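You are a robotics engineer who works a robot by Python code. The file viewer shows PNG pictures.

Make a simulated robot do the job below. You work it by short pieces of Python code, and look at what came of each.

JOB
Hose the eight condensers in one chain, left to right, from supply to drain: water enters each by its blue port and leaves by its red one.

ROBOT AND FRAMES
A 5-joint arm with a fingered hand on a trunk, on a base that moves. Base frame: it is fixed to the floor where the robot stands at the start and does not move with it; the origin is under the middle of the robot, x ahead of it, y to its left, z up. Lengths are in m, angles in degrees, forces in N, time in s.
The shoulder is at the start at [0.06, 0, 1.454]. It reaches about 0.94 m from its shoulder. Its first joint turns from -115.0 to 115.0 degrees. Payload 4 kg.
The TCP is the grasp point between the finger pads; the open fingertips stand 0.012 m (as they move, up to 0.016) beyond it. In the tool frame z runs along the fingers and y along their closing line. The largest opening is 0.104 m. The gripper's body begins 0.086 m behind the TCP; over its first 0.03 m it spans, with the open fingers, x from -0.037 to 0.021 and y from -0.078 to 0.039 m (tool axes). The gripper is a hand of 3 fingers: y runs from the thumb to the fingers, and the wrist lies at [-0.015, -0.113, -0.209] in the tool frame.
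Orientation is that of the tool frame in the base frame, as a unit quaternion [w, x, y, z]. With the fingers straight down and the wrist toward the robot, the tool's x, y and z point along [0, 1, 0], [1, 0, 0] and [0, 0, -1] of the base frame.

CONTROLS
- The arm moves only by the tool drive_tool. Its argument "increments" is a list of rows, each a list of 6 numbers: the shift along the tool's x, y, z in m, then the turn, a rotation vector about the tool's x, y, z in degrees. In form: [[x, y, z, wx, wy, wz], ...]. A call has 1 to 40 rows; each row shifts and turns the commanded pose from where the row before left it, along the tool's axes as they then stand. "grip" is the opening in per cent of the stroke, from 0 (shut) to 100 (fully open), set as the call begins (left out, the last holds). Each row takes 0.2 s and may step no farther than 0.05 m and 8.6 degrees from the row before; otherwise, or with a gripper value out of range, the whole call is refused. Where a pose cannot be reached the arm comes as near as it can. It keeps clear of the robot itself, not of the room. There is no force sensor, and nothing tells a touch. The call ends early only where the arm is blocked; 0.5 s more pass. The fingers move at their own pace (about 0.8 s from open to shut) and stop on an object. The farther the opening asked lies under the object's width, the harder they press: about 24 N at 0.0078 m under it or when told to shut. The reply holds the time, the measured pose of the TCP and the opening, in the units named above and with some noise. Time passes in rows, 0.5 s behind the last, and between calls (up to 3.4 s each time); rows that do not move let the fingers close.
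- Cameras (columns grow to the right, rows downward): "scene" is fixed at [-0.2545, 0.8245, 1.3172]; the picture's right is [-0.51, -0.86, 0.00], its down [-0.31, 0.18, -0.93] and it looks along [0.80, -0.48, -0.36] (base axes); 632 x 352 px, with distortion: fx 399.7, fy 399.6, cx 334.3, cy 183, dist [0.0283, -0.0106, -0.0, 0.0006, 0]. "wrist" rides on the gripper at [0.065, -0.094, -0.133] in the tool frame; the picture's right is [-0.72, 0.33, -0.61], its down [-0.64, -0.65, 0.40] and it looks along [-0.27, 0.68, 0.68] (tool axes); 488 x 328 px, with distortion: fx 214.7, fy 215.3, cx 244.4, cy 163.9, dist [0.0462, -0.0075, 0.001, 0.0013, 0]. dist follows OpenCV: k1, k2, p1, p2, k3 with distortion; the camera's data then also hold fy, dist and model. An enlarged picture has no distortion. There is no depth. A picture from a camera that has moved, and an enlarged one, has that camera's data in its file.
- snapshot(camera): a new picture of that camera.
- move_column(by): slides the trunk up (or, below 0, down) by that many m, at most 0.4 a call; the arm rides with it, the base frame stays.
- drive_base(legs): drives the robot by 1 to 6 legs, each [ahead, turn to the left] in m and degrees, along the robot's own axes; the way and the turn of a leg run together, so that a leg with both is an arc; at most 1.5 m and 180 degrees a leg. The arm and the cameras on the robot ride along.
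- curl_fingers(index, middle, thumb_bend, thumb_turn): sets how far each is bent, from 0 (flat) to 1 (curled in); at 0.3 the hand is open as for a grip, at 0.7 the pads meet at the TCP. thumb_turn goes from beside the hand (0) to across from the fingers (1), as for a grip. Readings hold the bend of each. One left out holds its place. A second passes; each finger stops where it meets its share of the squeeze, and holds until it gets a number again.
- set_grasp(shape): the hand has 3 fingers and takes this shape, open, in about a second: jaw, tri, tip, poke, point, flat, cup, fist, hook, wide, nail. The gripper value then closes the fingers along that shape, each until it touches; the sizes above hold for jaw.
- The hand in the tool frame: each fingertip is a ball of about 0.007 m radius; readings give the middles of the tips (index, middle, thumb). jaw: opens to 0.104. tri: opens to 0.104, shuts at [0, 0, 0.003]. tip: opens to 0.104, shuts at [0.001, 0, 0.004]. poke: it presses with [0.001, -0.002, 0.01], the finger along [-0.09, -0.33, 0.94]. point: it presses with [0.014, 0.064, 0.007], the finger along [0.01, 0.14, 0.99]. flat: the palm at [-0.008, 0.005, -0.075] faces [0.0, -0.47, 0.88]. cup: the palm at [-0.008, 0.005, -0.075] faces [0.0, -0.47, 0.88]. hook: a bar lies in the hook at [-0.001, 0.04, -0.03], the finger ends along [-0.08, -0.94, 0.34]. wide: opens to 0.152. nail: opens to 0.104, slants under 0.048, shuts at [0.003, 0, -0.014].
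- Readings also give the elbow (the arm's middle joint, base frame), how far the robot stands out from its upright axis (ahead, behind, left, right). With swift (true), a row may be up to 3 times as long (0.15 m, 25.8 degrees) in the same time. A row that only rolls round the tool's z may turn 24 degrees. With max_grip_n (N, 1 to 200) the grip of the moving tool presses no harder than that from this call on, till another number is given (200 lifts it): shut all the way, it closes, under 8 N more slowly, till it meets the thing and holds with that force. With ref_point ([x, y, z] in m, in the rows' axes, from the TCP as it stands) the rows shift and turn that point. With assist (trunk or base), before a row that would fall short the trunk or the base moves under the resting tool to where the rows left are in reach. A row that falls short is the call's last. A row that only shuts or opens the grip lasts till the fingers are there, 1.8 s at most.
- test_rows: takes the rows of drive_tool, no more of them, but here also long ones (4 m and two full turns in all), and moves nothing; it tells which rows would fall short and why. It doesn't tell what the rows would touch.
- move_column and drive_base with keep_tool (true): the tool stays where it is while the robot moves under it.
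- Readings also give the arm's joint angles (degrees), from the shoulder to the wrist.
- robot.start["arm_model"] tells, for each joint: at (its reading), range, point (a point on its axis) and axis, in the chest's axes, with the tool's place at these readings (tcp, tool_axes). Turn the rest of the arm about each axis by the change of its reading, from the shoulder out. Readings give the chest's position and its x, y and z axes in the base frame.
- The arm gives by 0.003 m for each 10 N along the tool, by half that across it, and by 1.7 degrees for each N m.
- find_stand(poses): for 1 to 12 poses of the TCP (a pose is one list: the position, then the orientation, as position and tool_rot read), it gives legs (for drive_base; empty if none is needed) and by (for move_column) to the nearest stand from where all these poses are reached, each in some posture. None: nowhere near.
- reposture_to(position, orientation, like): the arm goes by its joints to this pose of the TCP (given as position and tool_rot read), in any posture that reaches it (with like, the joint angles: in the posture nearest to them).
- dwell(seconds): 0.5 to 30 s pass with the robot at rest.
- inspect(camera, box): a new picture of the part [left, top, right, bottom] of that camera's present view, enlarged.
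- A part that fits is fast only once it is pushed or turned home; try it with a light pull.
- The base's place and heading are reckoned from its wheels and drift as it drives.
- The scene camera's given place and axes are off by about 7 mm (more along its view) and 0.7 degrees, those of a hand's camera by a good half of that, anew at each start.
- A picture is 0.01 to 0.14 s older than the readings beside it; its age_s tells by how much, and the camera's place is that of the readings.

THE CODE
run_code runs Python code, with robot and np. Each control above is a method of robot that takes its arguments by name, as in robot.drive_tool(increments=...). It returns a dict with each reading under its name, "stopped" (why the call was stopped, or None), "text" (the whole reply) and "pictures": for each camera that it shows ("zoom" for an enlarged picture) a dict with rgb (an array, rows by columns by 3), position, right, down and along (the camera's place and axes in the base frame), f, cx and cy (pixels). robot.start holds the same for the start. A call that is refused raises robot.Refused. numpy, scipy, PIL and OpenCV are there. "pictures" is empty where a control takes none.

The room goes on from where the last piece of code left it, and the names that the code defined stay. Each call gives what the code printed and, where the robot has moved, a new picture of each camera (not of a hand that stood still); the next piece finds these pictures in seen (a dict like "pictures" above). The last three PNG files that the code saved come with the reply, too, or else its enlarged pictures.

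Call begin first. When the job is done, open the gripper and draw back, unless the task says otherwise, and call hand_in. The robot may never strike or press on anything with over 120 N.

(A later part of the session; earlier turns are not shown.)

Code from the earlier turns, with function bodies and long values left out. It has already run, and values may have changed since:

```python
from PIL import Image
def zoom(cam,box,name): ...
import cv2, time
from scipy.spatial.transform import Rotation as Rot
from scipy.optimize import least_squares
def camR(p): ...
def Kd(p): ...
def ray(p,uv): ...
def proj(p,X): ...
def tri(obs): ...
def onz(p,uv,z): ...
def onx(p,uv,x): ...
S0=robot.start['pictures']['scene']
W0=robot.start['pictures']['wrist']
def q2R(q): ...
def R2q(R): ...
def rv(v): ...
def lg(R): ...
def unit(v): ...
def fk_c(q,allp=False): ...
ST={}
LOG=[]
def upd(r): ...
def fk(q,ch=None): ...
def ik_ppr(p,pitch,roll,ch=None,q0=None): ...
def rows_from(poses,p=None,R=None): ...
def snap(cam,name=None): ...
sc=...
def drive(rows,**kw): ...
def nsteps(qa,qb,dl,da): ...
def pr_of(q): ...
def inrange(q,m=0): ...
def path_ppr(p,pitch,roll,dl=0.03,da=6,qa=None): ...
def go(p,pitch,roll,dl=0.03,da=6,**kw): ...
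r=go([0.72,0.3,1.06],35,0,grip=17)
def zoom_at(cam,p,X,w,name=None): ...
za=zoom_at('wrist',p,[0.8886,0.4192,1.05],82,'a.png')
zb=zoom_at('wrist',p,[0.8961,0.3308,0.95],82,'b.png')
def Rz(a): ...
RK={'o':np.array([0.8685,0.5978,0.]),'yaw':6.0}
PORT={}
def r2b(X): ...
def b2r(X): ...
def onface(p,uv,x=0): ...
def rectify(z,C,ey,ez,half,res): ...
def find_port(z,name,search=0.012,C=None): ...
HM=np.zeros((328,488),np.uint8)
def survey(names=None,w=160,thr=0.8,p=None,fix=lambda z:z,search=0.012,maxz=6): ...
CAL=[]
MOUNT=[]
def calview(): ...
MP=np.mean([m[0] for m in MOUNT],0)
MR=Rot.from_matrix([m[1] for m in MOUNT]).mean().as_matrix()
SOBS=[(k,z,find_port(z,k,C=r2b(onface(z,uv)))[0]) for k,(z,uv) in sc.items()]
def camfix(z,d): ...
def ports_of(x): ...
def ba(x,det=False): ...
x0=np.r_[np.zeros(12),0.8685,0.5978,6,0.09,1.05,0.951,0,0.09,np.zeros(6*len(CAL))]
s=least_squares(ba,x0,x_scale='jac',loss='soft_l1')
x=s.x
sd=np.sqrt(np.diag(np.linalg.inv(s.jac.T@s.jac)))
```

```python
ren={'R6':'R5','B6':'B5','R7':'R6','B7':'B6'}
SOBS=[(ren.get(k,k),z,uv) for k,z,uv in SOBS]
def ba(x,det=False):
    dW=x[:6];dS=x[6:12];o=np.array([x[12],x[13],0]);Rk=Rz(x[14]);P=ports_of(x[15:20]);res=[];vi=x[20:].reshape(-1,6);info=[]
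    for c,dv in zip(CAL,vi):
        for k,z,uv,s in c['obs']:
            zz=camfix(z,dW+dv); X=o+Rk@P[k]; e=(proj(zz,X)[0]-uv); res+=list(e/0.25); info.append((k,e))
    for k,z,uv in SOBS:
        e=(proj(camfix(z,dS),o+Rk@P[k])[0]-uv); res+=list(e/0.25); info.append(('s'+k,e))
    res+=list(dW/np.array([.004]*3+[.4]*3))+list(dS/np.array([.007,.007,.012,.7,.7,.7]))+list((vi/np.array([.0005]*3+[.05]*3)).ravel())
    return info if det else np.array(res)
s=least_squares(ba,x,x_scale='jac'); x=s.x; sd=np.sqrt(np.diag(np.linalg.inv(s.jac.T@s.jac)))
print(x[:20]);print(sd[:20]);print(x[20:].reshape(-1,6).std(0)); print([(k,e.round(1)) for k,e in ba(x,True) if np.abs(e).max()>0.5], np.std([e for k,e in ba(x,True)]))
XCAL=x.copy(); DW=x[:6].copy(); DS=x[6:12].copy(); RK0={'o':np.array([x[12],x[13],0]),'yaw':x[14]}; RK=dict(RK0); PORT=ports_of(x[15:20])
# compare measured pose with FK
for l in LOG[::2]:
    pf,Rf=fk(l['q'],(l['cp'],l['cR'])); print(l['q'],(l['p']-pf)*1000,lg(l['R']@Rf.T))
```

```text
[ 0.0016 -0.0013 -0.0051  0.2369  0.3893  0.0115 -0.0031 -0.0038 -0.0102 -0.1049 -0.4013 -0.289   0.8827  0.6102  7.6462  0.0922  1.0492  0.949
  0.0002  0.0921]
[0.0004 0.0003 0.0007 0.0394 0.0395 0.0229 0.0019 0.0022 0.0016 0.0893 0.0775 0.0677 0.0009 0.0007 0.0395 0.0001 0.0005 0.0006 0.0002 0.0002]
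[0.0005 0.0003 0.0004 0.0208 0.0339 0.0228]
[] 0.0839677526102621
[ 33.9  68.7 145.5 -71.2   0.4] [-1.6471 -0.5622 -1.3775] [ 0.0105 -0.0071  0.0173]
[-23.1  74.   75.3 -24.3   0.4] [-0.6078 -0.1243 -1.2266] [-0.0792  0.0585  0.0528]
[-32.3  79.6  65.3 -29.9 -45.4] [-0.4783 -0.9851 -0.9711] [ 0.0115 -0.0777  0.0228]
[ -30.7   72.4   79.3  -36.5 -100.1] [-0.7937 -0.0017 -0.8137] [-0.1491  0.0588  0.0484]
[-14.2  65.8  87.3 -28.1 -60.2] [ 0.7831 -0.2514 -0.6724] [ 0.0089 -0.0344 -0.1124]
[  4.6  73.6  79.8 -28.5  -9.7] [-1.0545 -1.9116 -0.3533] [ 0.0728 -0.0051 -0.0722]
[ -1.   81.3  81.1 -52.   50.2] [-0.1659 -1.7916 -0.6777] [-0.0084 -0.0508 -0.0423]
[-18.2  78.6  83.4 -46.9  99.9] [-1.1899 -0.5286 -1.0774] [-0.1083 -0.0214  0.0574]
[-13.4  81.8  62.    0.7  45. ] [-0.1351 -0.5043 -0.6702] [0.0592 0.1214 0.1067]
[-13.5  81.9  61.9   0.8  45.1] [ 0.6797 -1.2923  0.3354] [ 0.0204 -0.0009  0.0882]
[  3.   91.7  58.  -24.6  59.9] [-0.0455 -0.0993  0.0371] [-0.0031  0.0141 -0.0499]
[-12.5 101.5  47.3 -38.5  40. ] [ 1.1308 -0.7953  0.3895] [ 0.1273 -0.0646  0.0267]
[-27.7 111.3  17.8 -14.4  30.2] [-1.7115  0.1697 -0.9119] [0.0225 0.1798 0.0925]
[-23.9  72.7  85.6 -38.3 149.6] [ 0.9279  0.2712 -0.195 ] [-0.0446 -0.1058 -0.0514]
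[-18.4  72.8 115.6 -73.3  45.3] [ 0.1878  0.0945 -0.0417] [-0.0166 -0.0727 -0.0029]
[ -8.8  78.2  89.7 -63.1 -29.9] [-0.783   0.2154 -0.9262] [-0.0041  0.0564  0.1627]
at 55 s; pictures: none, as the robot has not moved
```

```python
def tor(z,rk):
    o=dict(z); Rk=Rz(rk['yaw']); o['position']=(np.array(z['position'])-rk['o'])@Rk
    for k in('right','down','along'): o[k]=np.array(z[k])@Rk
    return o
def fixS(z): return tor(camfix(z,DS),RK0)
def fixW(z): return tor(camfix(z,DW),RK)
FIX={'scene':fixS,'wrist':fixW}
def look(cam,name=None):
    p,_=snap(cam,name); return FIX[cam](p)
def zbox(cam,box,name=None):
    z=robot.inspect(camera=cam,box=[float(b) for b in box])['pictures']['zoom']
    if name: Image.fromarray(z['rgb']).save(name)
    return FIX[cam](z)
SC=fixS(S0)
def wcam(p=None,R=None):
    "predicted wrist camera in rack frame"
    if p is None: p,R=tcp()
    z={k:v for k,v in W0.items()}; z['position']=p+R@MP; z['right'],z['down'],z['along']=(R@MR).T
    return camfix(z,DW)
def tcp(): 
    p,R=fk(ST['q']); return b2r((p+POFF+ST['p'])/2),Rz(RK['yaw']).T@R
POFF=np.array([-0.0004,-0.0005,-0.0006])
def zat(cam,X,w,name=None):
    p=SC if cam=='scene' else wcam()
    uv=proj(p,X)[0]; H,W=p['rgb'].shape[:2]; h=w*H/W
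    x0=min(max(uv[0]-w/2,0),W-w); y0=min(max(uv[1]-h/2,0),H-h)
    return zbox(cam,[x0,y0,x0+w,y0+h],name)
def gor(p,pitch,roll,**kw): return go(r2b(p),pitch,roll,**kw)
for n,uv in dict(FR=(510,195),BR=(390,155),BL=(77,236),Lf=(117,351),Fl=(243,351),rackFL=(163,240),rackFR=(390,173),T2=(536,187)).items():
    print(n,onz(SC,uv,0.75))
print('robot',b2r([0.0036,-0.0008,0]), 'scene cam',SC['position'])
gor([-0.26,-0.33,0.92],65,0,grip=30)
wA=look('wrist','a.png')
```

```text
FR [-0.4279 -0.9718  0.75  ]
BR [ 0.1909 -0.9779  0.75  ]
BL [0.1824 0.3238 0.75  ]
Lf [-0.3803  0.3286  0.75  ]
Fl [-0.5275  0.1416  0.75  ]
rackFL [0.0042 0.1342 0.75  ]
rackFR [ 0.009  -0.7943  0.75  ]
T2 [-0.4457 -1.1245  0.75  ]
robot [-0.9526 -0.4886  0.    ] scene cam [-1.1031  0.3712  1.3244]
at 58 s; pictures: scene, wrist, a.png
```

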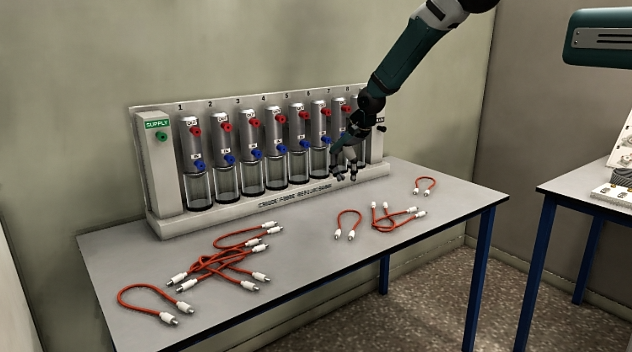

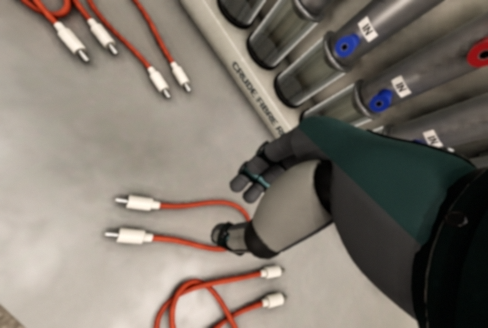

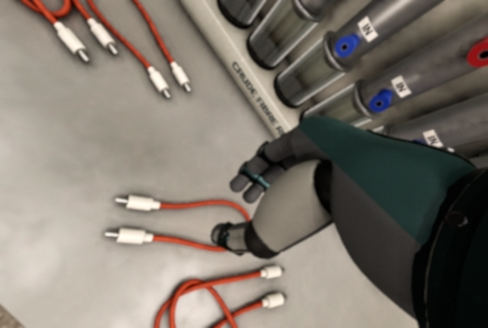

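```python
pA=zbox('wrist',[92,188,92+90,188+60.5],'a.png')
pB=zbox('scene',[300,200,405,258.5],'b.png')
for uv in [(102,234),(152,238),(114,200),(160,206)]: print(onz(wA,uv,0.759))
```

```text
[-0.338  -0.2834  0.759 ]
[-0.303  -0.3256  0.759 ]
[-0.3067 -0.2589  0.759 ]
[-0.2711 -0.2999  0.759 ]
at 58 s; pictures: a.png, b.png
```

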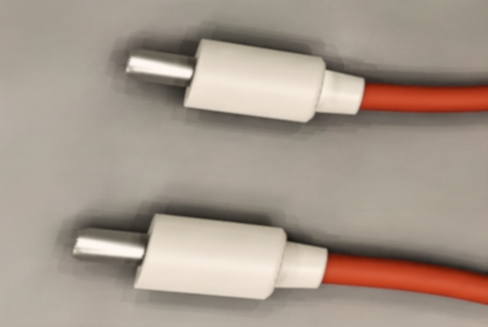

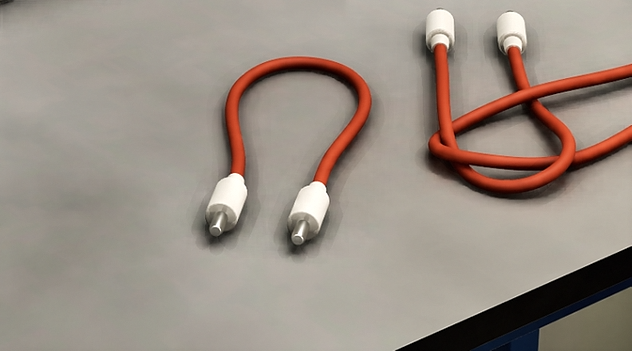

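```python
SH=dict(rb=0.009,lb=0.029,rs=0.0035,ls=0.016,rc1=0.0055,rc2=0.0045,lc=0.041)
def plug_pts(F,d,c,sh):
    "silhouette samples: 3D point, outward 3D direction, kind"
    P=[];N=[];K=[]
    w=c-F; w=w-d*(w@d); D=np.linalg.norm(w); w=w/D; n=np.cross(d,w); ahead=(c-F)@d
    def side(s,r,k):
        for sg in(1,-1):
            o=sg*n*np.sqrt(1-(r/D)**2)+w*r/D; P.append(F+d*s+o*r);N.append(o);K.append(k)
    for s in np.linspace(-sh['lb']+0.002,-0.001,14): side(s,sh['rb'],'body')
    for s in np.linspace(0.004,sh['ls']-0.002,7): side(s,sh['rs'],'spig')
    for t in np.linspace(0.35,0.9,4): side(-sh['lb']-0.002+t*(sh['lb']+0.002-sh['lc']),sh['rc1']+t*(sh['rc2']-sh['rc1']),'col')
    def arc(s,r,near,angs,k,sg):
        for a in np.radians(angs):
            o=(w if near else -w)*np.cos(a)+n*np.sin(a); P.append(F+d*s+o*r); N.append(unit(sg*d*np.cos(a)+n*np.sin(a)*abs(ahead)/np.hypot(ahead,D)));K.append(k)
    arc(0,sh['rb'],True,[-65,-50,-35,-20,0,20,35,50,65],'rimn',1)
    if ahead>0.02: arc(0,sh['rb'],False,[-70,-60,-50,-40,40,50,60,70],'rimf',1)
    arc(sh['ls'],sh['rs']*0.85,ahead<sh['ls'],[-40,-20,0,20,40],'tip',1)
    arc(-sh['lc'],sh['rc2'] if ahead>-sh['lc'] else 0.0035,True,[-40,-20,0,20,40],'end',-1)
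    return np.array(P),np.array(N),K
def edges(z,F,d,sh,k,use=None):
    P,N,K=plug_pts(F,d,z['position'],sh); uv=proj(z,P); nn=proj(z,P+N*1e-4)-uv; nn/=np.linalg.norm(nn,axis=1)[:,None]
    if '_f' not in z: z['_f']=cv2.GaussianBlur(z['rgb'].astype(np.float32),(0,0),0.8)
    im=z['_f']; H,W=im.shape[:2]; t=np.arange(-k-3,k+3.01,0.5); out=[]
    for i in range(len(P)):
        if use and K[i] not in use: continue
        q=uv[i]+t[:,None]*nn[i]
        if q.min()<1 or q[:,0].max()>W-2 or q[:,1].max()>H-2: continue
        pr=cv2.remap(im,q[:,0].astype(np.float32)[None],q[:,1].astype(np.float32)[None],cv2.INTER_LINEAR)[0]
        if K[i] in('body','col','end'):
            v=pr.min(1); g=v[:-4]-v[4:]; ins=np.r_[v[0],v[0],v[:-6]]; g=g*(ins>70)
        else: g=np.linalg.norm(pr[:-4]-pr[4:],axis=1)/1.7
        tt=t[2:-2]; gw=g*np.exp(-0.5*(tt/(k*0.9))**2); j=int(gw.argmax())
        if g[j]<10 or j in(0,len(g)-1): continue
        while 0<j<len(g)-1 and max(g[j-1],g[j+1])>g[j]: j+=1 if g[j+1]>g[j-1] else -1
        if j in(0,len(g)-1): continue
        den=g[j-1]-2*g[j]+g[j+1]; o=tt[j]+(0.25*(g[j-1]-g[j+1])/den if den<0 else 0)
        out.append((i,uv[i]+o*nn[i],nn[i],min(1,g[j]/30)*(1 if K[i]=='body' else 0.6),K[i]))
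    return out
def fit_plug(zs,F,d,prior=None,ks=(10,6,4,3,2.5),shape=False,use=None,verbose=True):
    F=np.array(F,float);d=unit(d);sh=dict(SH);keys=list(SH) if shape else []
    for k in ks:
        E=[edges(z,F,d,sh,k,use) for z in zs]; e1=unit(np.cross(d,[0.1,0.2,1]));e2=np.cross(d,e1)
        def un(x): return F+x[:3]*1e-3,unit(d+np.radians(x[3])*e1+np.radians(x[4])*e2),{**sh,**{a:sh[a]+b*1e-3 for a,b in zip(keys,x[5:])}}
        def res(x):
            F_,d_,s_=un(x);r=[]
            for z,e in zip(zs,E):
                if not e: continue
                P=plug_pts(F_,d_,z['position'],s_)[0]; idx=[min(a[0],len(P)-1) for a in e]
                r+=list(((proj(z,P[idx])-np.array([a[1] for a in e]))*np.array([a[2] for a in e])).sum(1)*np.array([a[3] for a in e])/0.6)
            r+=list(x*np.r_[[.05]*3,.03,.03,[.5]*len(keys)])
            return np.array(r+(list(prior(F_,d_)) if prior else []))
        s=least_squares(res,np.zeros(5+len(keys)),loss='cauchy' if k<7 else 'soft_l1',f_scale=1.5,diff_step=None); F,d,sh=un(s.x)
    n=sum(len(e) for e in E); sd=np.sqrt(np.diag(np.linalg.pinv(s.jac.T@s.jac)))
    if verbose: print('fit n',[len(e) for e in E],'inl',int((np.abs(s.fun[:n])<1.5).sum()),'sd',sd[:5].round(2))
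    return (F,d,sh) if shape else (F,d)
def overlay(z,plugs,name=None,pts=(),up=2):
    im=cv2.resize(z['rgb'],None,fx=up,fy=up,interpolation=cv2.INTER_CUBIC)
    for F,d in plugs:
        for u in proj(z,plug_pts(F,d,z['position'],SH)[0]): cv2.circle(im,(int(round((u[0]+.5)*up-.5)),int(round((u[1]+.5)*up-.5))),1,(0,255,0),-1)
    for X in pts:
        u=proj(z,X)[0]; cv2.drawMarker(im,(int(round((u[0]+.5)*up-.5)),int(round((u[1]+.5)*up-.5))),(255,255,0),cv2.MARKER_CROSS,9,1)
    if name: Image.fromarray(im).save(name)
    return im
res_=[]
for (t1,t2),(e1_,e2_) in [(((127,63),(217,231)),((362,96),(237,178))),(((75,242),(298,240)),((325,268),(319,186)))]:
    T,e=tri([(pA,t1),(pB,t2)]);E_,e2=tri([(pA,e1_),(pB,e2_)]);print(T,e,E_,e2,np.linalg.norm(T-E_))
    d=unit(T-E_);F,d,sh=fit_plug([pA,pB],T-d*0.016,d,shape=True);print(F,d,{k:round(v,5) for k,v in sh.items()});res_.append((F,d,sh))
SH={k:np.mean([r[2][k] for r in res_]) for k in SH}
overlay(pA,[r[:2] for r in res_],'a.png');overlay(pB,[r[:2] for r in res_],'b.png');
```

```text
[-0.3045 -0.2588  0.7565] [0.0007788256595882101, 0.0007788256595881803] [-0.2701 -0.2985  0.7579] [0.0007949022740848633, 0.0007949022740849497] 0.05257794780997328
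fit n [57, 70] inl 85 sd [0. 0. 0. 0. 0.]
[-0.2976 -0.2696  0.7649] [-0.6762  0.7367 -0.0048] {'rb': np.float64(0.00781), 'lb': np.float64(0.01284), 'rs': np.float64(0.00144), 'ls': np.float64(0.01252), 'rc1': np.float64(0.00858), 'rc2': np.float64(0.00312), 'lc': np.float64(0.02676)}
[-0.3349 -0.2843  0.7564] [0.0008874088909998498, 0.0008874088909998534] [-0.3018 -0.3252  0.7582] [0.0006624634593957373, 0.0006624634593958137] 0.0526006333237273
fit n [57, 69] inl 107 sd [0. 0. 0. 0. 0.]
[-0.3277 -0.2951  0.763 ] [-0.6472  0.7623  0.0005] {'rb': np.float64(0.00786), 'lb': np.float64(0.01926), 'rs': np.float64(0.00144), 'ls': np.float64(0.01268), 'rc1': np.float64(0.00798), 'rc2': np.float64(0.00248), 'lc': np.float64(0.03217)}
at 58 s; pictures: a.png, b.png
```

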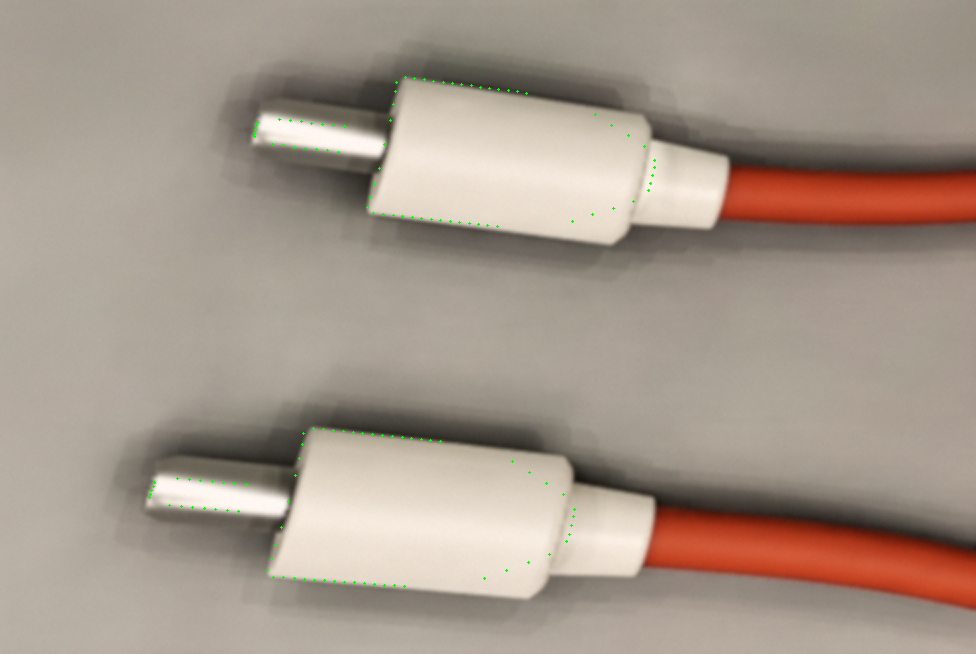

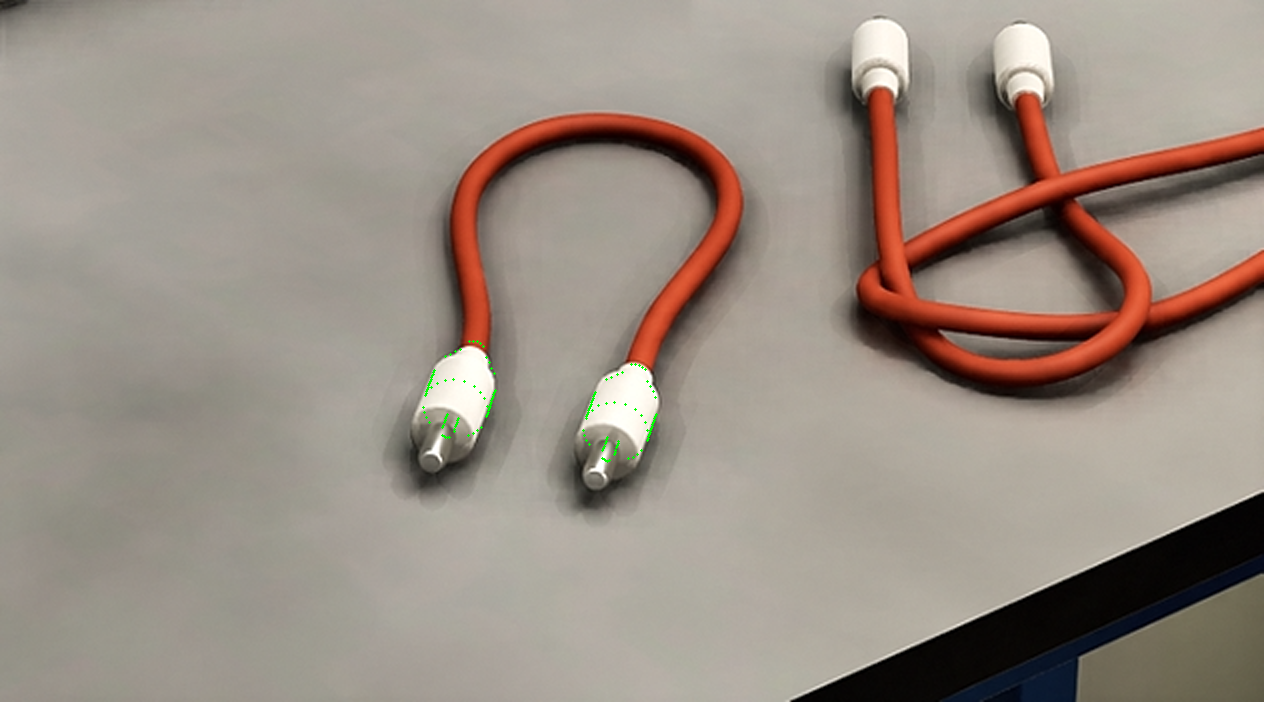

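```python
T=onz(pA,(75,242),0.7578);E_=onz(pA,(325,268),0.7578);d=unit(T-E_);n=np.cross([0,0,1],d)
for nm,uv in dict(tipT=(77,229),tipB=(73,255),spT=(140,233),fT=(156,213.5),fB=(134.5,288),rT=(282,227.5),rB=(267,298.5),cT=(288,242),cB=(275,288),eT=(327,248),eB=(318,288),hT=(335,253),hB=(328,286)).items():
    X=onz(pA,uv,0.7578)-E_; print(nm,round(X@d*1000,1),round(X@n*1000,1))
print(pA['position'],pA['f'])
def gn(res,n,step,it=4,c=1.5,nrob=None):
    x=np.zeros(n)
    for _ in range(it):
        r=res(x);J=np.array([(res(x+np.eye(n)[i]*step)-r)/step for i in range(n)]).T
        w=1/(1+(r/c)**2)
        if nrob is not None: w[nrob:]=1
        H=J.T@(J*w[:,None]); x=x-np.linalg.solve(H,J.T@(w*r))
    return x,res(x),np.sqrt(np.diag(np.linalg.inv(H)))
```

```text
tipT 53.0 -2.7
tipB 52.3 2.7
spT 40.8 -3.3
fT 38.7 -7.8
fB 38.7 8.2
rT 11.7 -8.0
rB 11.1 7.9
cT 9.6 -4.9
cB 10.0 5.5
eT 0.6 -4.5
eB 0.5 4.6
hT -1.5 -3.6
hB -1.6 3.9
[-0.3425 -0.2816  1.0724] 1172.6
at 58 s; pictures: none, as the robot has not moved
```

```python
SH=dict(rb=0.008,lb=0.027,rs=0.0033,ls=0.014,rc1=0.0054,rc2=0.0045,lc=0.0385)
USE=('body','col','rimn','rimf','tip','end')
def fit_plug(zs,F,d,prior=None,ks=(10,6,4,3,2.5),use=USE,verbose=True):
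    F=np.array(F,float);d=unit(d)
    for k in ks:
        E=[edges(z,F,d,SH,k,use) for z in zs]; e1=unit(np.cross(d,[0.1,0.2,1]));e2=np.cross(d,e1); n=sum(len(e) for e in E)
        L=[len(plug_pts(F,d,z['position'],SH)[0]) for z in zs]
        def un(x): return F+x[:3]*1e-3,unit(d+np.radians(x[3])*e1+np.radians(x[4])*e2)
        loc=[]
        for z,e in zip(zs,E):
            P=plug_pts(F,d,z['position'],SH)[0][[a[0] for a in e]]-F if e else np.zeros((0,3)); loc.append(P)
        def res(x):
            F_,d_=un(x);r=[]; Rd=Rot.from_rotvec(np.cross(d,d_)).as_matrix()
            for z,e,P in zip(zs,E,loc):
                if not e: continue
                r+=list(((proj(z,F_+P@Rd.T)-np.array([a[1] for a in e]))*np.array([a[2] for a in e])).sum(1)*np.array([a[3] for a in e])/0.6)
            r+=list(x*np.r_[[.15]*3,.1,.1])
            return np.array(r+(list(prior(F_,d_)) if prior else []))
        x,r,sd=gn(res,5,0.01,c=max(1.5,k/2),nrob=n); F,d=un(x)
    if verbose: print('fit n',[len(e) for e in E],'inl',int((np.abs(r[:n])<1.5).sum()),'sd',sd.round(2))
    return F,d
res_=[]
for (t1,t2),(e1_,e2_) in [(((127,63),(217,231)),((362,96),(237,178))),(((75,242),(298,240)),((325,268),(319,186)))]:
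    T,e=tri([(pA,t1),(pB,t2)]);E_,e2=tri([(pA,e1_),(pB,e2_)])
    d=unit(T-E_);F,d=fit_plug([pA,pB],T-d*0.014,d);print(F,d);res_.append((F,d))
    print(fit_plug([pA],F,d))
a=overlay(pA,res_);b=overlay(pB,res_);Image.fromarray(np.hstack([a[:,100:800],b[48:704,350:800]])).save('a.png')
gor([-0.35,-0.45,1.2],30,0)
def topmap(name='b.png',X=(-0.45,0.05),Y=(0.35,-0.85),res=0.001,z=0.756):
    gx=np.arange(X[1],X[0],-res);gy=np.arange(Y[0],Y[1],-res);YY,XX=np.meshgrid(gy,gx);P=np.stack([XX,YY,np.full_like(XX,z)],-1)
    out=np.zeros(XX.shape+(3,),np.uint8)
    for yc in np.arange(Y[0]-0.1,Y[1],-0.2):
      for xc in (-0.32,-0.1):
        zz=zat('scene',[xc,yc,z],200 if yc>-0.1 else 150); m=(abs(YY-yc)<=0.1005)&((XX<-0.21)==(xc<-0.21))
        uv=proj(zz,P.reshape(-1,3)).reshape(XX.shape+(2,)).astype(np.float32); im=cv2.remap(zz['rgb'],uv[...,0],uv[...,1],cv2.INTER_LINEAR); out[m]=im[m]
    for y in np.arange(np.ceil(Y[1]*10)/10,Y[0],0.1):
        c=int((Y[0]-y)/res); out[::4,c%out.shape[1]]=(0,0,255); cv2.putText(out,f'{y:.1f}',(c+2,out.shape[0]-4),0,0.4,(255,255,0),1)
    for x_ in np.arange(-0.4,0.01,0.1):
        c=int((X[1]-x_)/res); out[c,::4]=(0,0,255); cv2.putText(out,f'{x_:.1f}',(2,c-2),0,0.4,(255,255,0),1)
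    Image.fromarray(out).save(name); return out
tm=topmap()
```

```text
fit n [50, 44] inl 56 sd [0.08 0.07 0.26 0.27 0.54]
[-0.2978 -0.2691  0.7656] [-0.6551  0.7514  0.0797]
fit n [55] inl 52 sd [0.12 0.09 0.7  0.44 1.22]
(array([-0.2952, -0.2698,  0.7529]), array([-0.6232,  0.7605, -0.1825]))
fit n [50, 50] inl 73 sd [0.06 0.07 0.21 0.21 0.54]
[-0.3277 -0.2947  0.7638] [-0.6322  0.7715  0.0721]
fit n [55] inl 53 sd [0.07 0.11 0.66 0.29 1.24]
(array([-0.3265, -0.2962,  0.7528]), array([-0.6219,  0.765 , -0.1673]))
at 61 s; pictures: scene, wrist, a.png, b.png
```

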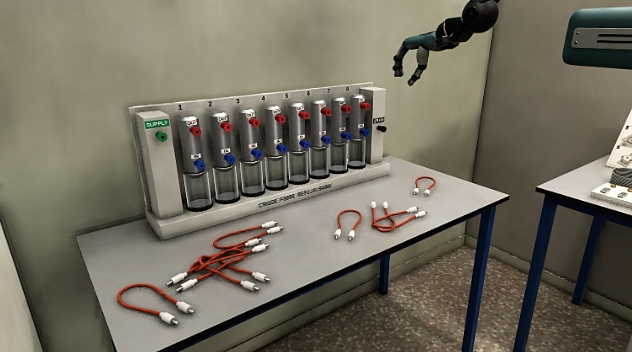

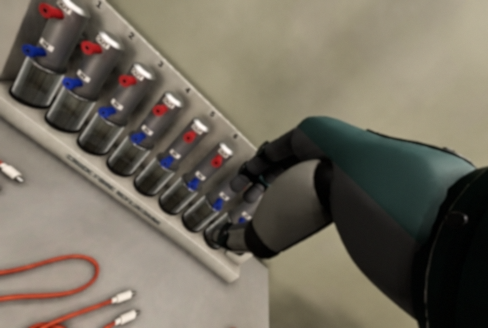

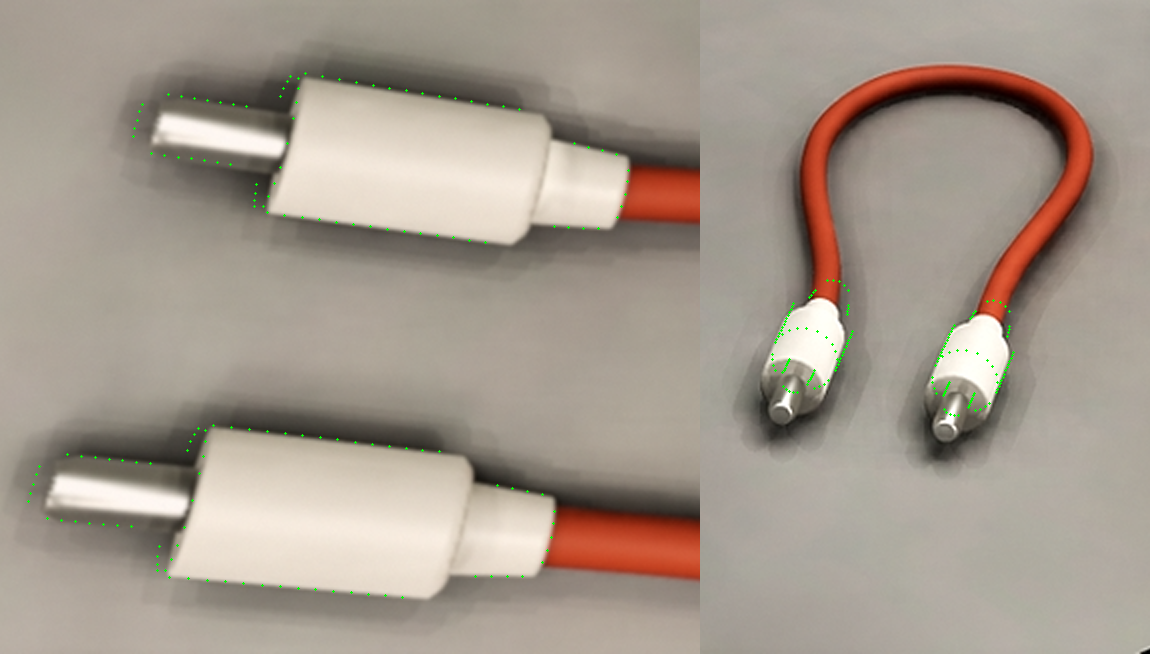

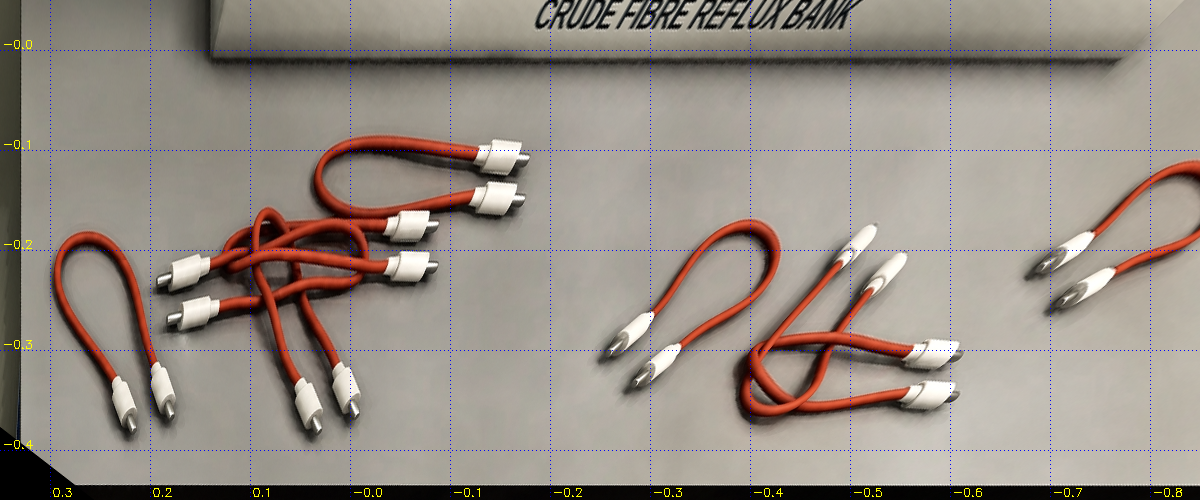

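```python
print(T,E_)
d=unit(T-E_);F=T-d*0.014
def showmatch(z,F,d,k,up=2):
    im=overlay(z,[(F,d)],up=up)
    for i,u,n,w,kk in edges(z,F,d,SH,k,USE): cv2.circle(im,(int(round((u[0]+.5)*up-.5)),int(round((u[1]+.5)*up-.5))),1,(255,0,255),-1)
    return im
a=showmatch(pA,F,d,10);b=showmatch(pB,F,d,10,4)
Image.fromarray(np.hstack([a[350:650,100:800],b[700:1000,1050:1400]])).save('a.png')
for ks in [(10,),(6,),(4,),(4,3,2.5)]: print(fit_plug([pA,pB],F,d,ks=ks))
```

```text
[-0.3349 -0.2843  0.7564] [-0.3018 -0.3252  0.7582]
fit n [53, 63] inl 45 sd [0.05 0.06 0.18 0.18 0.48]
(array([-0.3273, -0.295 ,  0.761 ]), array([-0.6342,  0.773 ,  0.0117]))
fit n [52, 63] inl 41 sd [0.06 0.08 0.21 0.22 0.64]
(array([-0.3271, -0.2952,  0.7598]), array([-0.6274,  0.7764, -0.06  ]))
fit n [52, 61] inl 34 sd [0.08 0.09 0.25 0.27 0.76]
(array([-0.327 , -0.2953,  0.7596]), array([-0.6259,  0.7777, -0.0577]))
fit n [52, 49] inl 68 sd [0.06 0.07 0.21 0.22 0.58]
(array([-0.3277, -0.2947,  0.7631]), array([-0.6323,  0.7739,  0.0347]))
at 61 s; pictures: a.png
```

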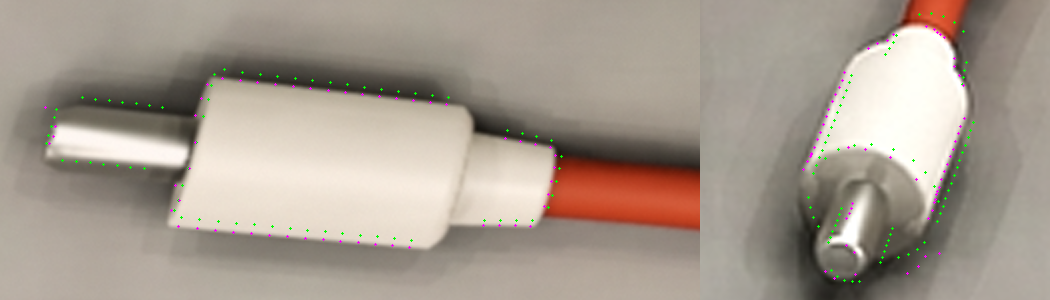

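```python
go([0.42,0.0,1.12],125,0); v1=look('wrist','a.png'); print(ST['q'],ST['r']['stands out'])
go([0.42,0.0,1.12],125,90); v2=look('wrist','b.png')
go([0.15,0.42,1.12],75,45); v3=look('wrist','c.png'); print(ST['q'])
```

```text
[ 2.1 61.8 88.3 65.1  0.6] [0.641, 0.286, 0.326, 0.326]
[-72.9  41.5 123.4   0.4  44.8]
at 75 s; pictures: scene, wrist, a.png, b.png, c.png
```

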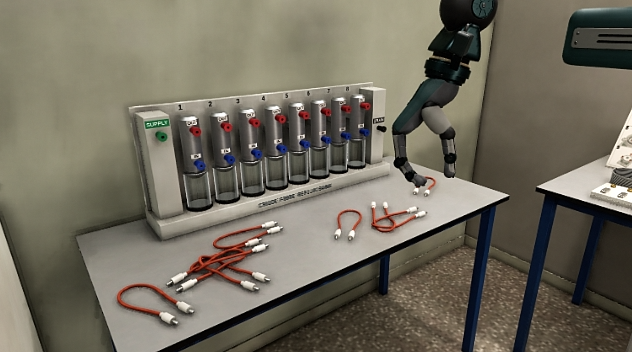

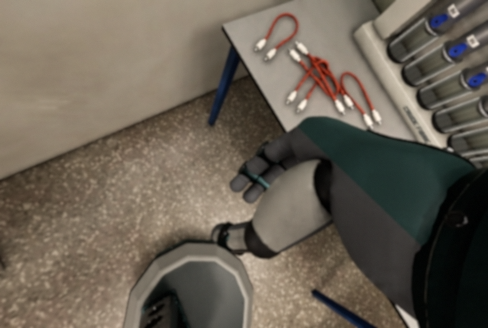

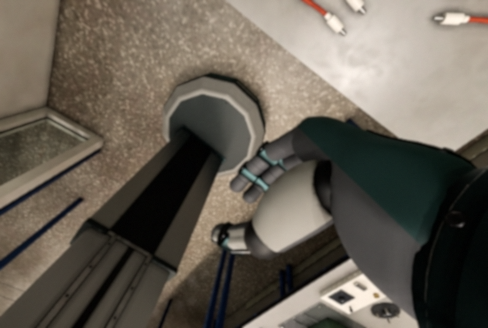

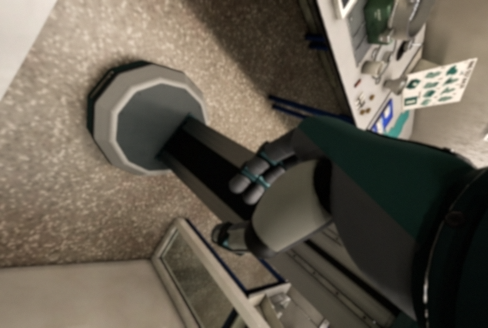

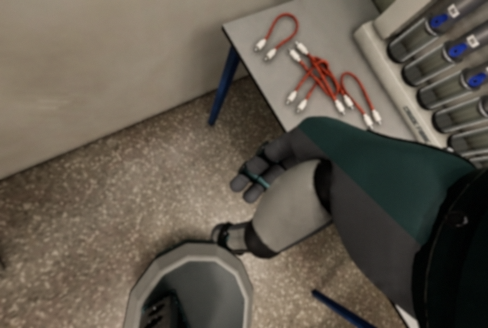

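```python
print('left wall',[onz(v3,uv,0.05) for uv in [(0,180),(120,130),(215,90)]], 'leg',onz(v3,(211,125),0),onz(v3,(313,292),0),'corner',onz(v3,(221,24),0.75))
print('back things',[onz(v1,uv,0) for uv in [(50,108),(103,140),(82,199),(220,255),(290,268)]])
print('back things v2',[onz(v2,uv,0) for uv in [(150,260),(182,219),(270,98),(308,38)]])
print('right table',[onz(v2,uv,0.75) for uv in [(308,0),(350,120)]],[onz(v1,uv,0.75) for uv in [(245,326),(345,258)]])
print('column',[r2b(tri([(v1,a),(v2,b)])[0]) for a,b in [((181,127),(158,157)),((222,155),(190,116))]])
print('base rim',[r2b(onz(v2,uv,0.25)) for uv in [(88,110),(140,65),(207,120),(150,175)]])
```

```text
left wall [array([-1.3676,  0.4502,  0.05  ]), array([-0.8505,  0.4493,  0.05  ]), array([-0.2605,  0.4445,  0.05  ])] leg [-0.387   0.2717  0.    ] [-0.3825 -0.9333  0.    ] corner [-0.4319  0.3252  0.75  ]
back things [array([-1.5266,  0.4453,  0.    ]), array([-1.5446,  0.0989,  0.    ]), array([-2.1997,  0.1061,  0.    ]), array([-2.0434, -1.1284,  0.    ]), array([-1.7598, -1.6992,  0.    ])]
back things v2 [array([-1.5414,  0.488 ,  0.    ]), array([-1.6073,  0.11  ,  0.    ]), array([-1.758 , -1.1041,  0.    ]), array([-1.7762, -1.6795,  0.    ])]
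right table [array([-0.844 , -1.0539,  0.75  ]), array([-1.5817, -1.0537,  0.75  ])] [array([-1.4253, -1.0906,  0.75  ]), array([-0.7992, -1.0753,  0.75  ])]
column [array([-0.1025,  0.1421,  0.1716]), array([-0.0183, -0.1171,  0.2933])]
base rim [array([0.2918, 0.1021, 0.25  ]), array([ 0.2537, -0.1524,  0.25  ]), array([-0.1534, -0.1765,  0.25  ]), array([-0.0806,  0.2274,  0.25  ])]
at 75 s; pictures: none, as the robot has not moved
```

```python
def find_port(z,name,search=0.012,C=None):
    C=PORT[name] if C is None else C; ey=np.array([0,-1.,0]); ez=np.array([0,0,-1.]); res=0.0002
    im,g=rectify(z,C,ey,ez,search+0.009,res); im=im.astype(np.float32)
    k=np.arange(-45,46)*res; rr=np.hypot(*np.meshgrid(k,k))
    col={'R':(170,35,35),'B':(25,45,160),'S':(20,120,60),'D':(15,15,15)}[name[0]]
    T=np.zeros((91,91,3),np.float32); T[:]=col; T[rr<0.0046]=(130,130,130); T[rr<0.0038]=(8,8,8)
    dist=np.linalg.norm(C-z['position']); T=cv2.GaussianBlur(T,(0,0),max(1,0.9*dist/z['f']/res))
    m=cv2.matchTemplate(im,T,cv2.TM_CCOEFF_NORMED); j,i=np.unravel_index(m.argmax(),m.shape)
    if not(0<i<m.shape[1]-1 and 0<j<m.shape[0]-1): return None,0
    di=0.5*(m[j,i-1]-m[j,i+1])/(m[j,i-1]-2*m[j,i]+m[j,i+1]); dj=0.5*(m[j-1,i]-m[j+1,i])/(m[j-1,i]-2*m[j,i]+m[j+1,i])
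    X=C+(g[0]+(i+di+45)*res)*ey+(g[0]+(j+dj+45)*res)*ez
    return proj(z,X)[0],float(m.max())
USED=set()
def survey(names=None,w=160,thr=0.7,search=0.012,maxz=4,minc=0.35):
    p=wcam(); todo=[]
    for k in (names or [k for k in PORT if k not in USED]):
        X=PORT[k]; Xc=(X-p['position'])@camR(p)
        if Xc[2]<0.05 or abs(Xc[0]/Xc[2])>1.3 or abs(Xc[1]/Xc[2])>0.9 or unit(X-p['position'])[0]<minc: continue
        u,v=proj(p,X)[0]
        if 12<u<476 and 12<v<316 and not HM[int(v),int(u)]: todo.append((k,u,v))
    out=[];nz=0
    while todo and nz<maxz:
        h=w*328/488; best=None
        for _,u0,_ in todo:
            for _,_,v0 in todo:
                x0=min(max(u0-18,0),488-w);y0=min(max(v0-18,0),328-h)
                ins=[t for t in todo if x0+11<t[1]<x0+w-11 and y0+11<t[2]<y0+h-11]
                if best is None or len(ins)>len(best[0]): best=(ins,x0,y0)
        ins,x0,y0=best
        if not ins: break
        z=zbox('wrist',[x0,y0,x0+w,y0+h]); nz+=1
        for t in ins:
            todo.remove(t); uv,s=find_port(z,t[0],search)
            if uv is not None and s>(thr if t[0]!='D' else 0.6): out.append((t[0],z,uv,s))
    return out
def moved(z,dt,Rm,c):
    o=dict(z); o['position']=c+Rm@(z['position']-c)+dt
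    for k in('right','down','along'): o[k]=Rm@z[k]
    return o
def localize(search=0.03,sig=(0.02,1.5),**kw):
    obs=survey(search=search,**kw)
    if len(obs)<3: print('too few ports',[o[0] for o in obs]); return None
    c=obs[0][1]['position']
    def res(x):
        r=[]
        for k,z,uv,s in obs: r+=list((proj(moved(z,x[:3]*1e-3,rv([x[4],x[5],x[3]]),c),PORT[k])[0]-uv)/0.25)
        return np.array(r+list(x/np.array([sig[0]*1e3,sig[0]*1e3,1.5,sig[1],0.08,0.08])))
    s=least_squares(res,np.zeros(6),loss='soft_l1'); x=s.x; sd=np.sqrt(np.diag(np.linalg.inv(s.jac.T@s.jac)))
    cb=r2b(c); RK['yaw']-=x[3]; RK['o']=cb-Rz(RK['yaw'])@(c+x[:3]*1e-3)
    print('loc',[o[0] for o in obs],'d',x.round(2),'sd',sd.round(2),'maxres',np.abs(s.fun[:-6]).max().round(1)*0.25)
    return x
def basepose():
    b=ST['base']; p=b2r([b[0],b[1],0]); return np.array([p[0],p[1],b[2]-RK['yaw']])
def wrap(a): return (a+180)%360-180
def legs_to(X,Y,h,back=None):
    b=basepose(); d=np.hypot(X-b[0],Y-b[1]); be=np.degrees(np.arctan2(Y-b[1],X-b[0]))
    if back is None: back=abs(wrap(be-b[2]))+abs(wrap(h-be))>abs(wrap(be+180-b[2]))+abs(wrap(h-be-180))
    if back: be=wrap(be+180); d=-d
    return [[0,float(wrap(be-b[2]))],[float(d),0],[0,float(wrap(h-be))]]
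go([0.38,0.0,1.18],45,45)
print(basepose(),legs_to(-0.72,-0.12,0))
r=upd(robot.drive_base(legs=legs_to(-0.72,-0.12,0))); print(r['text']); print(basepose())
gor([-0.25,-0.15,1.08],25,45); localize()
print(basepose())
```

```text
Traceback (most recent call last):
  File "code22", line 61, in <module>
    go([0.38,0.0,1.18],45,45)
    ~~^^^^^^^^^^^^^^^^^^^^^^^
  File "code9", line 24, in go
    qs=path_ppr(p,pitch,roll,dl,da)
  File "code9", line 21, in path_ppr
    q,e=ik_ppr(pa+(p-pa)*t,pia+(pitch-pia)*t,ra+(roll-ra)*t,q0=q); assert e<1e-4 and inrange(q),('range',q,e); qs.append(q)
                                                                          ^^^^^^^^^^^^^^^^^^^^^
AssertionError: ('range', array([-54.0318,  33.9718, 148.2748, -26.5132,  44.8632]), np.float64(2.9039592467782506e-11))
at 75 s; pictures: none, as the robot has not moved
```

```python
def goq(qb,dl=0.035,da=7,**kw):
    qa=ST['q']; assert inrange(qb),qb; n=nsteps(qa,qb,dl,da)
    return drive(rows_from([fk(qa+(qb-qa)*t) for t in np.linspace(0,1,n+1)[1:]],*fk(qa)),**kw)
goq(ik_ppr([0.48,0.0,1.2],45,45)[0]); print(ST['q'])
print(basepose(),legs_to(-0.72,-0.12,0))
r=upd(robot.drive_base(legs=legs_to(-0.72,-0.12,0))); print(r['text']); print(basepose())
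gor([-0.2,-0.15,1.08],30,45); localize()
print(basepose())
```

```text
[  5.   30.9 146.4 -42.3  45.3]
[-0.9526 -0.4886 -7.5462] [[0, 65.295406729229], [0.43579979248522566, 0], [0, -57.74922632612545]]
clock: 87.7
position: [0.6304, 0.5003, 1.1993]
tool_rot: [-0.143, 0.834, 0.485, 0.218]
finger_gap: 0.0303
shape: jaw
bend: [0.58, 0.58, 0.58, 1.0]
fingertips: [[0.0058, 0.0219, 0.004], [-0.011, 0.0223, 0.0036], [-0.0007, -0.0241, 0.0033]]
joint angles: [4.9, 30.8, 0.0, 146.4, 0.0, -42.3, 45.3]
elbow: [0.4225, 0.4446, 1.7269]
trunk travel left (down, up): [-0.967, 0.023]
robot x, y, heading: [0.1598, 0.4155, 10.2]
stands out: [0.517, 0.286, 0.326, 0.326]
chest position: [0.1588, 0.4141, 1.4547]
chest axes: [[0.9836, 0.1804, 0.0], [-0.1804, 0.9836, -0.0002], [0.0, 0.0002, 1.0]]
[-0.7424 -0.0967  2.5538]
loc ['B1', 'R2', 'B2', 'R3', 'B3', 'R4', 'R7', 'R8'] d [ 15.15 -10.23  -0.82  -0.03  -0.07   0.09] sd [0.44 0.23 0.5  0.03 0.02 0.1 ] maxres 0.275
[-0.7272 -0.1067  2.6226]
at 89 s; pictures: scene, wrist, 148_zoom.png, 149_zoom.png, 150_zoom.png
```

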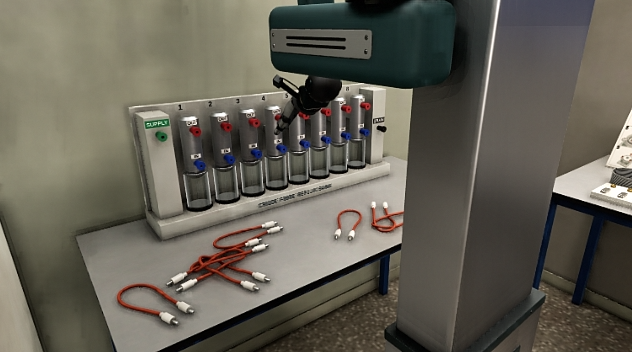

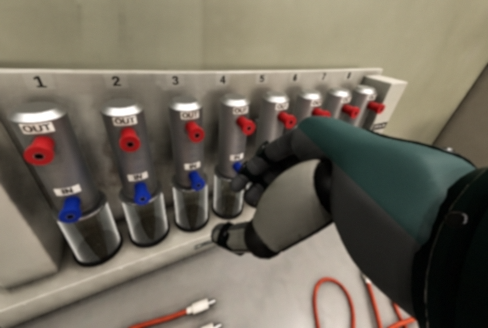

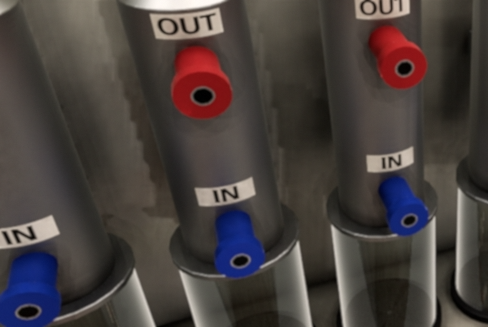

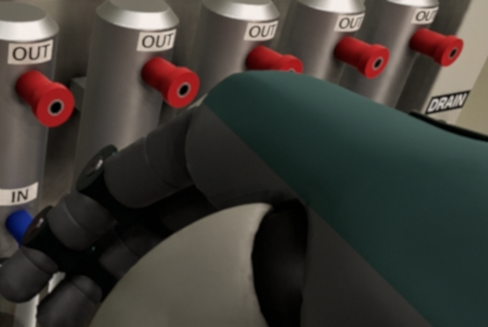

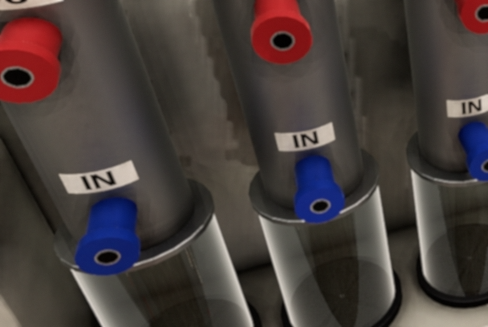

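```python
gor([-0.22,0.0,0.90],62,10)
wv=look('wrist')
p1=zat('wrist',[-0.215,0.05,0.76],170)
Image.fromarray(cv2.resize(p1['rgb'],None,fx=2,fy=2,interpolation=cv2.INTER_CUBIC)).save('a.png')
p2=zat('scene',[-0.215,0.05,0.76],105)
Image.fromarray(cv2.resize(p2['rgb'],None,fx=1.6,fy=1.6,interpolation=cv2.INTER_CUBIC)).save('b.png')
```

```text
at 93 s; pictures: scene, wrist, a.png, b.png
```

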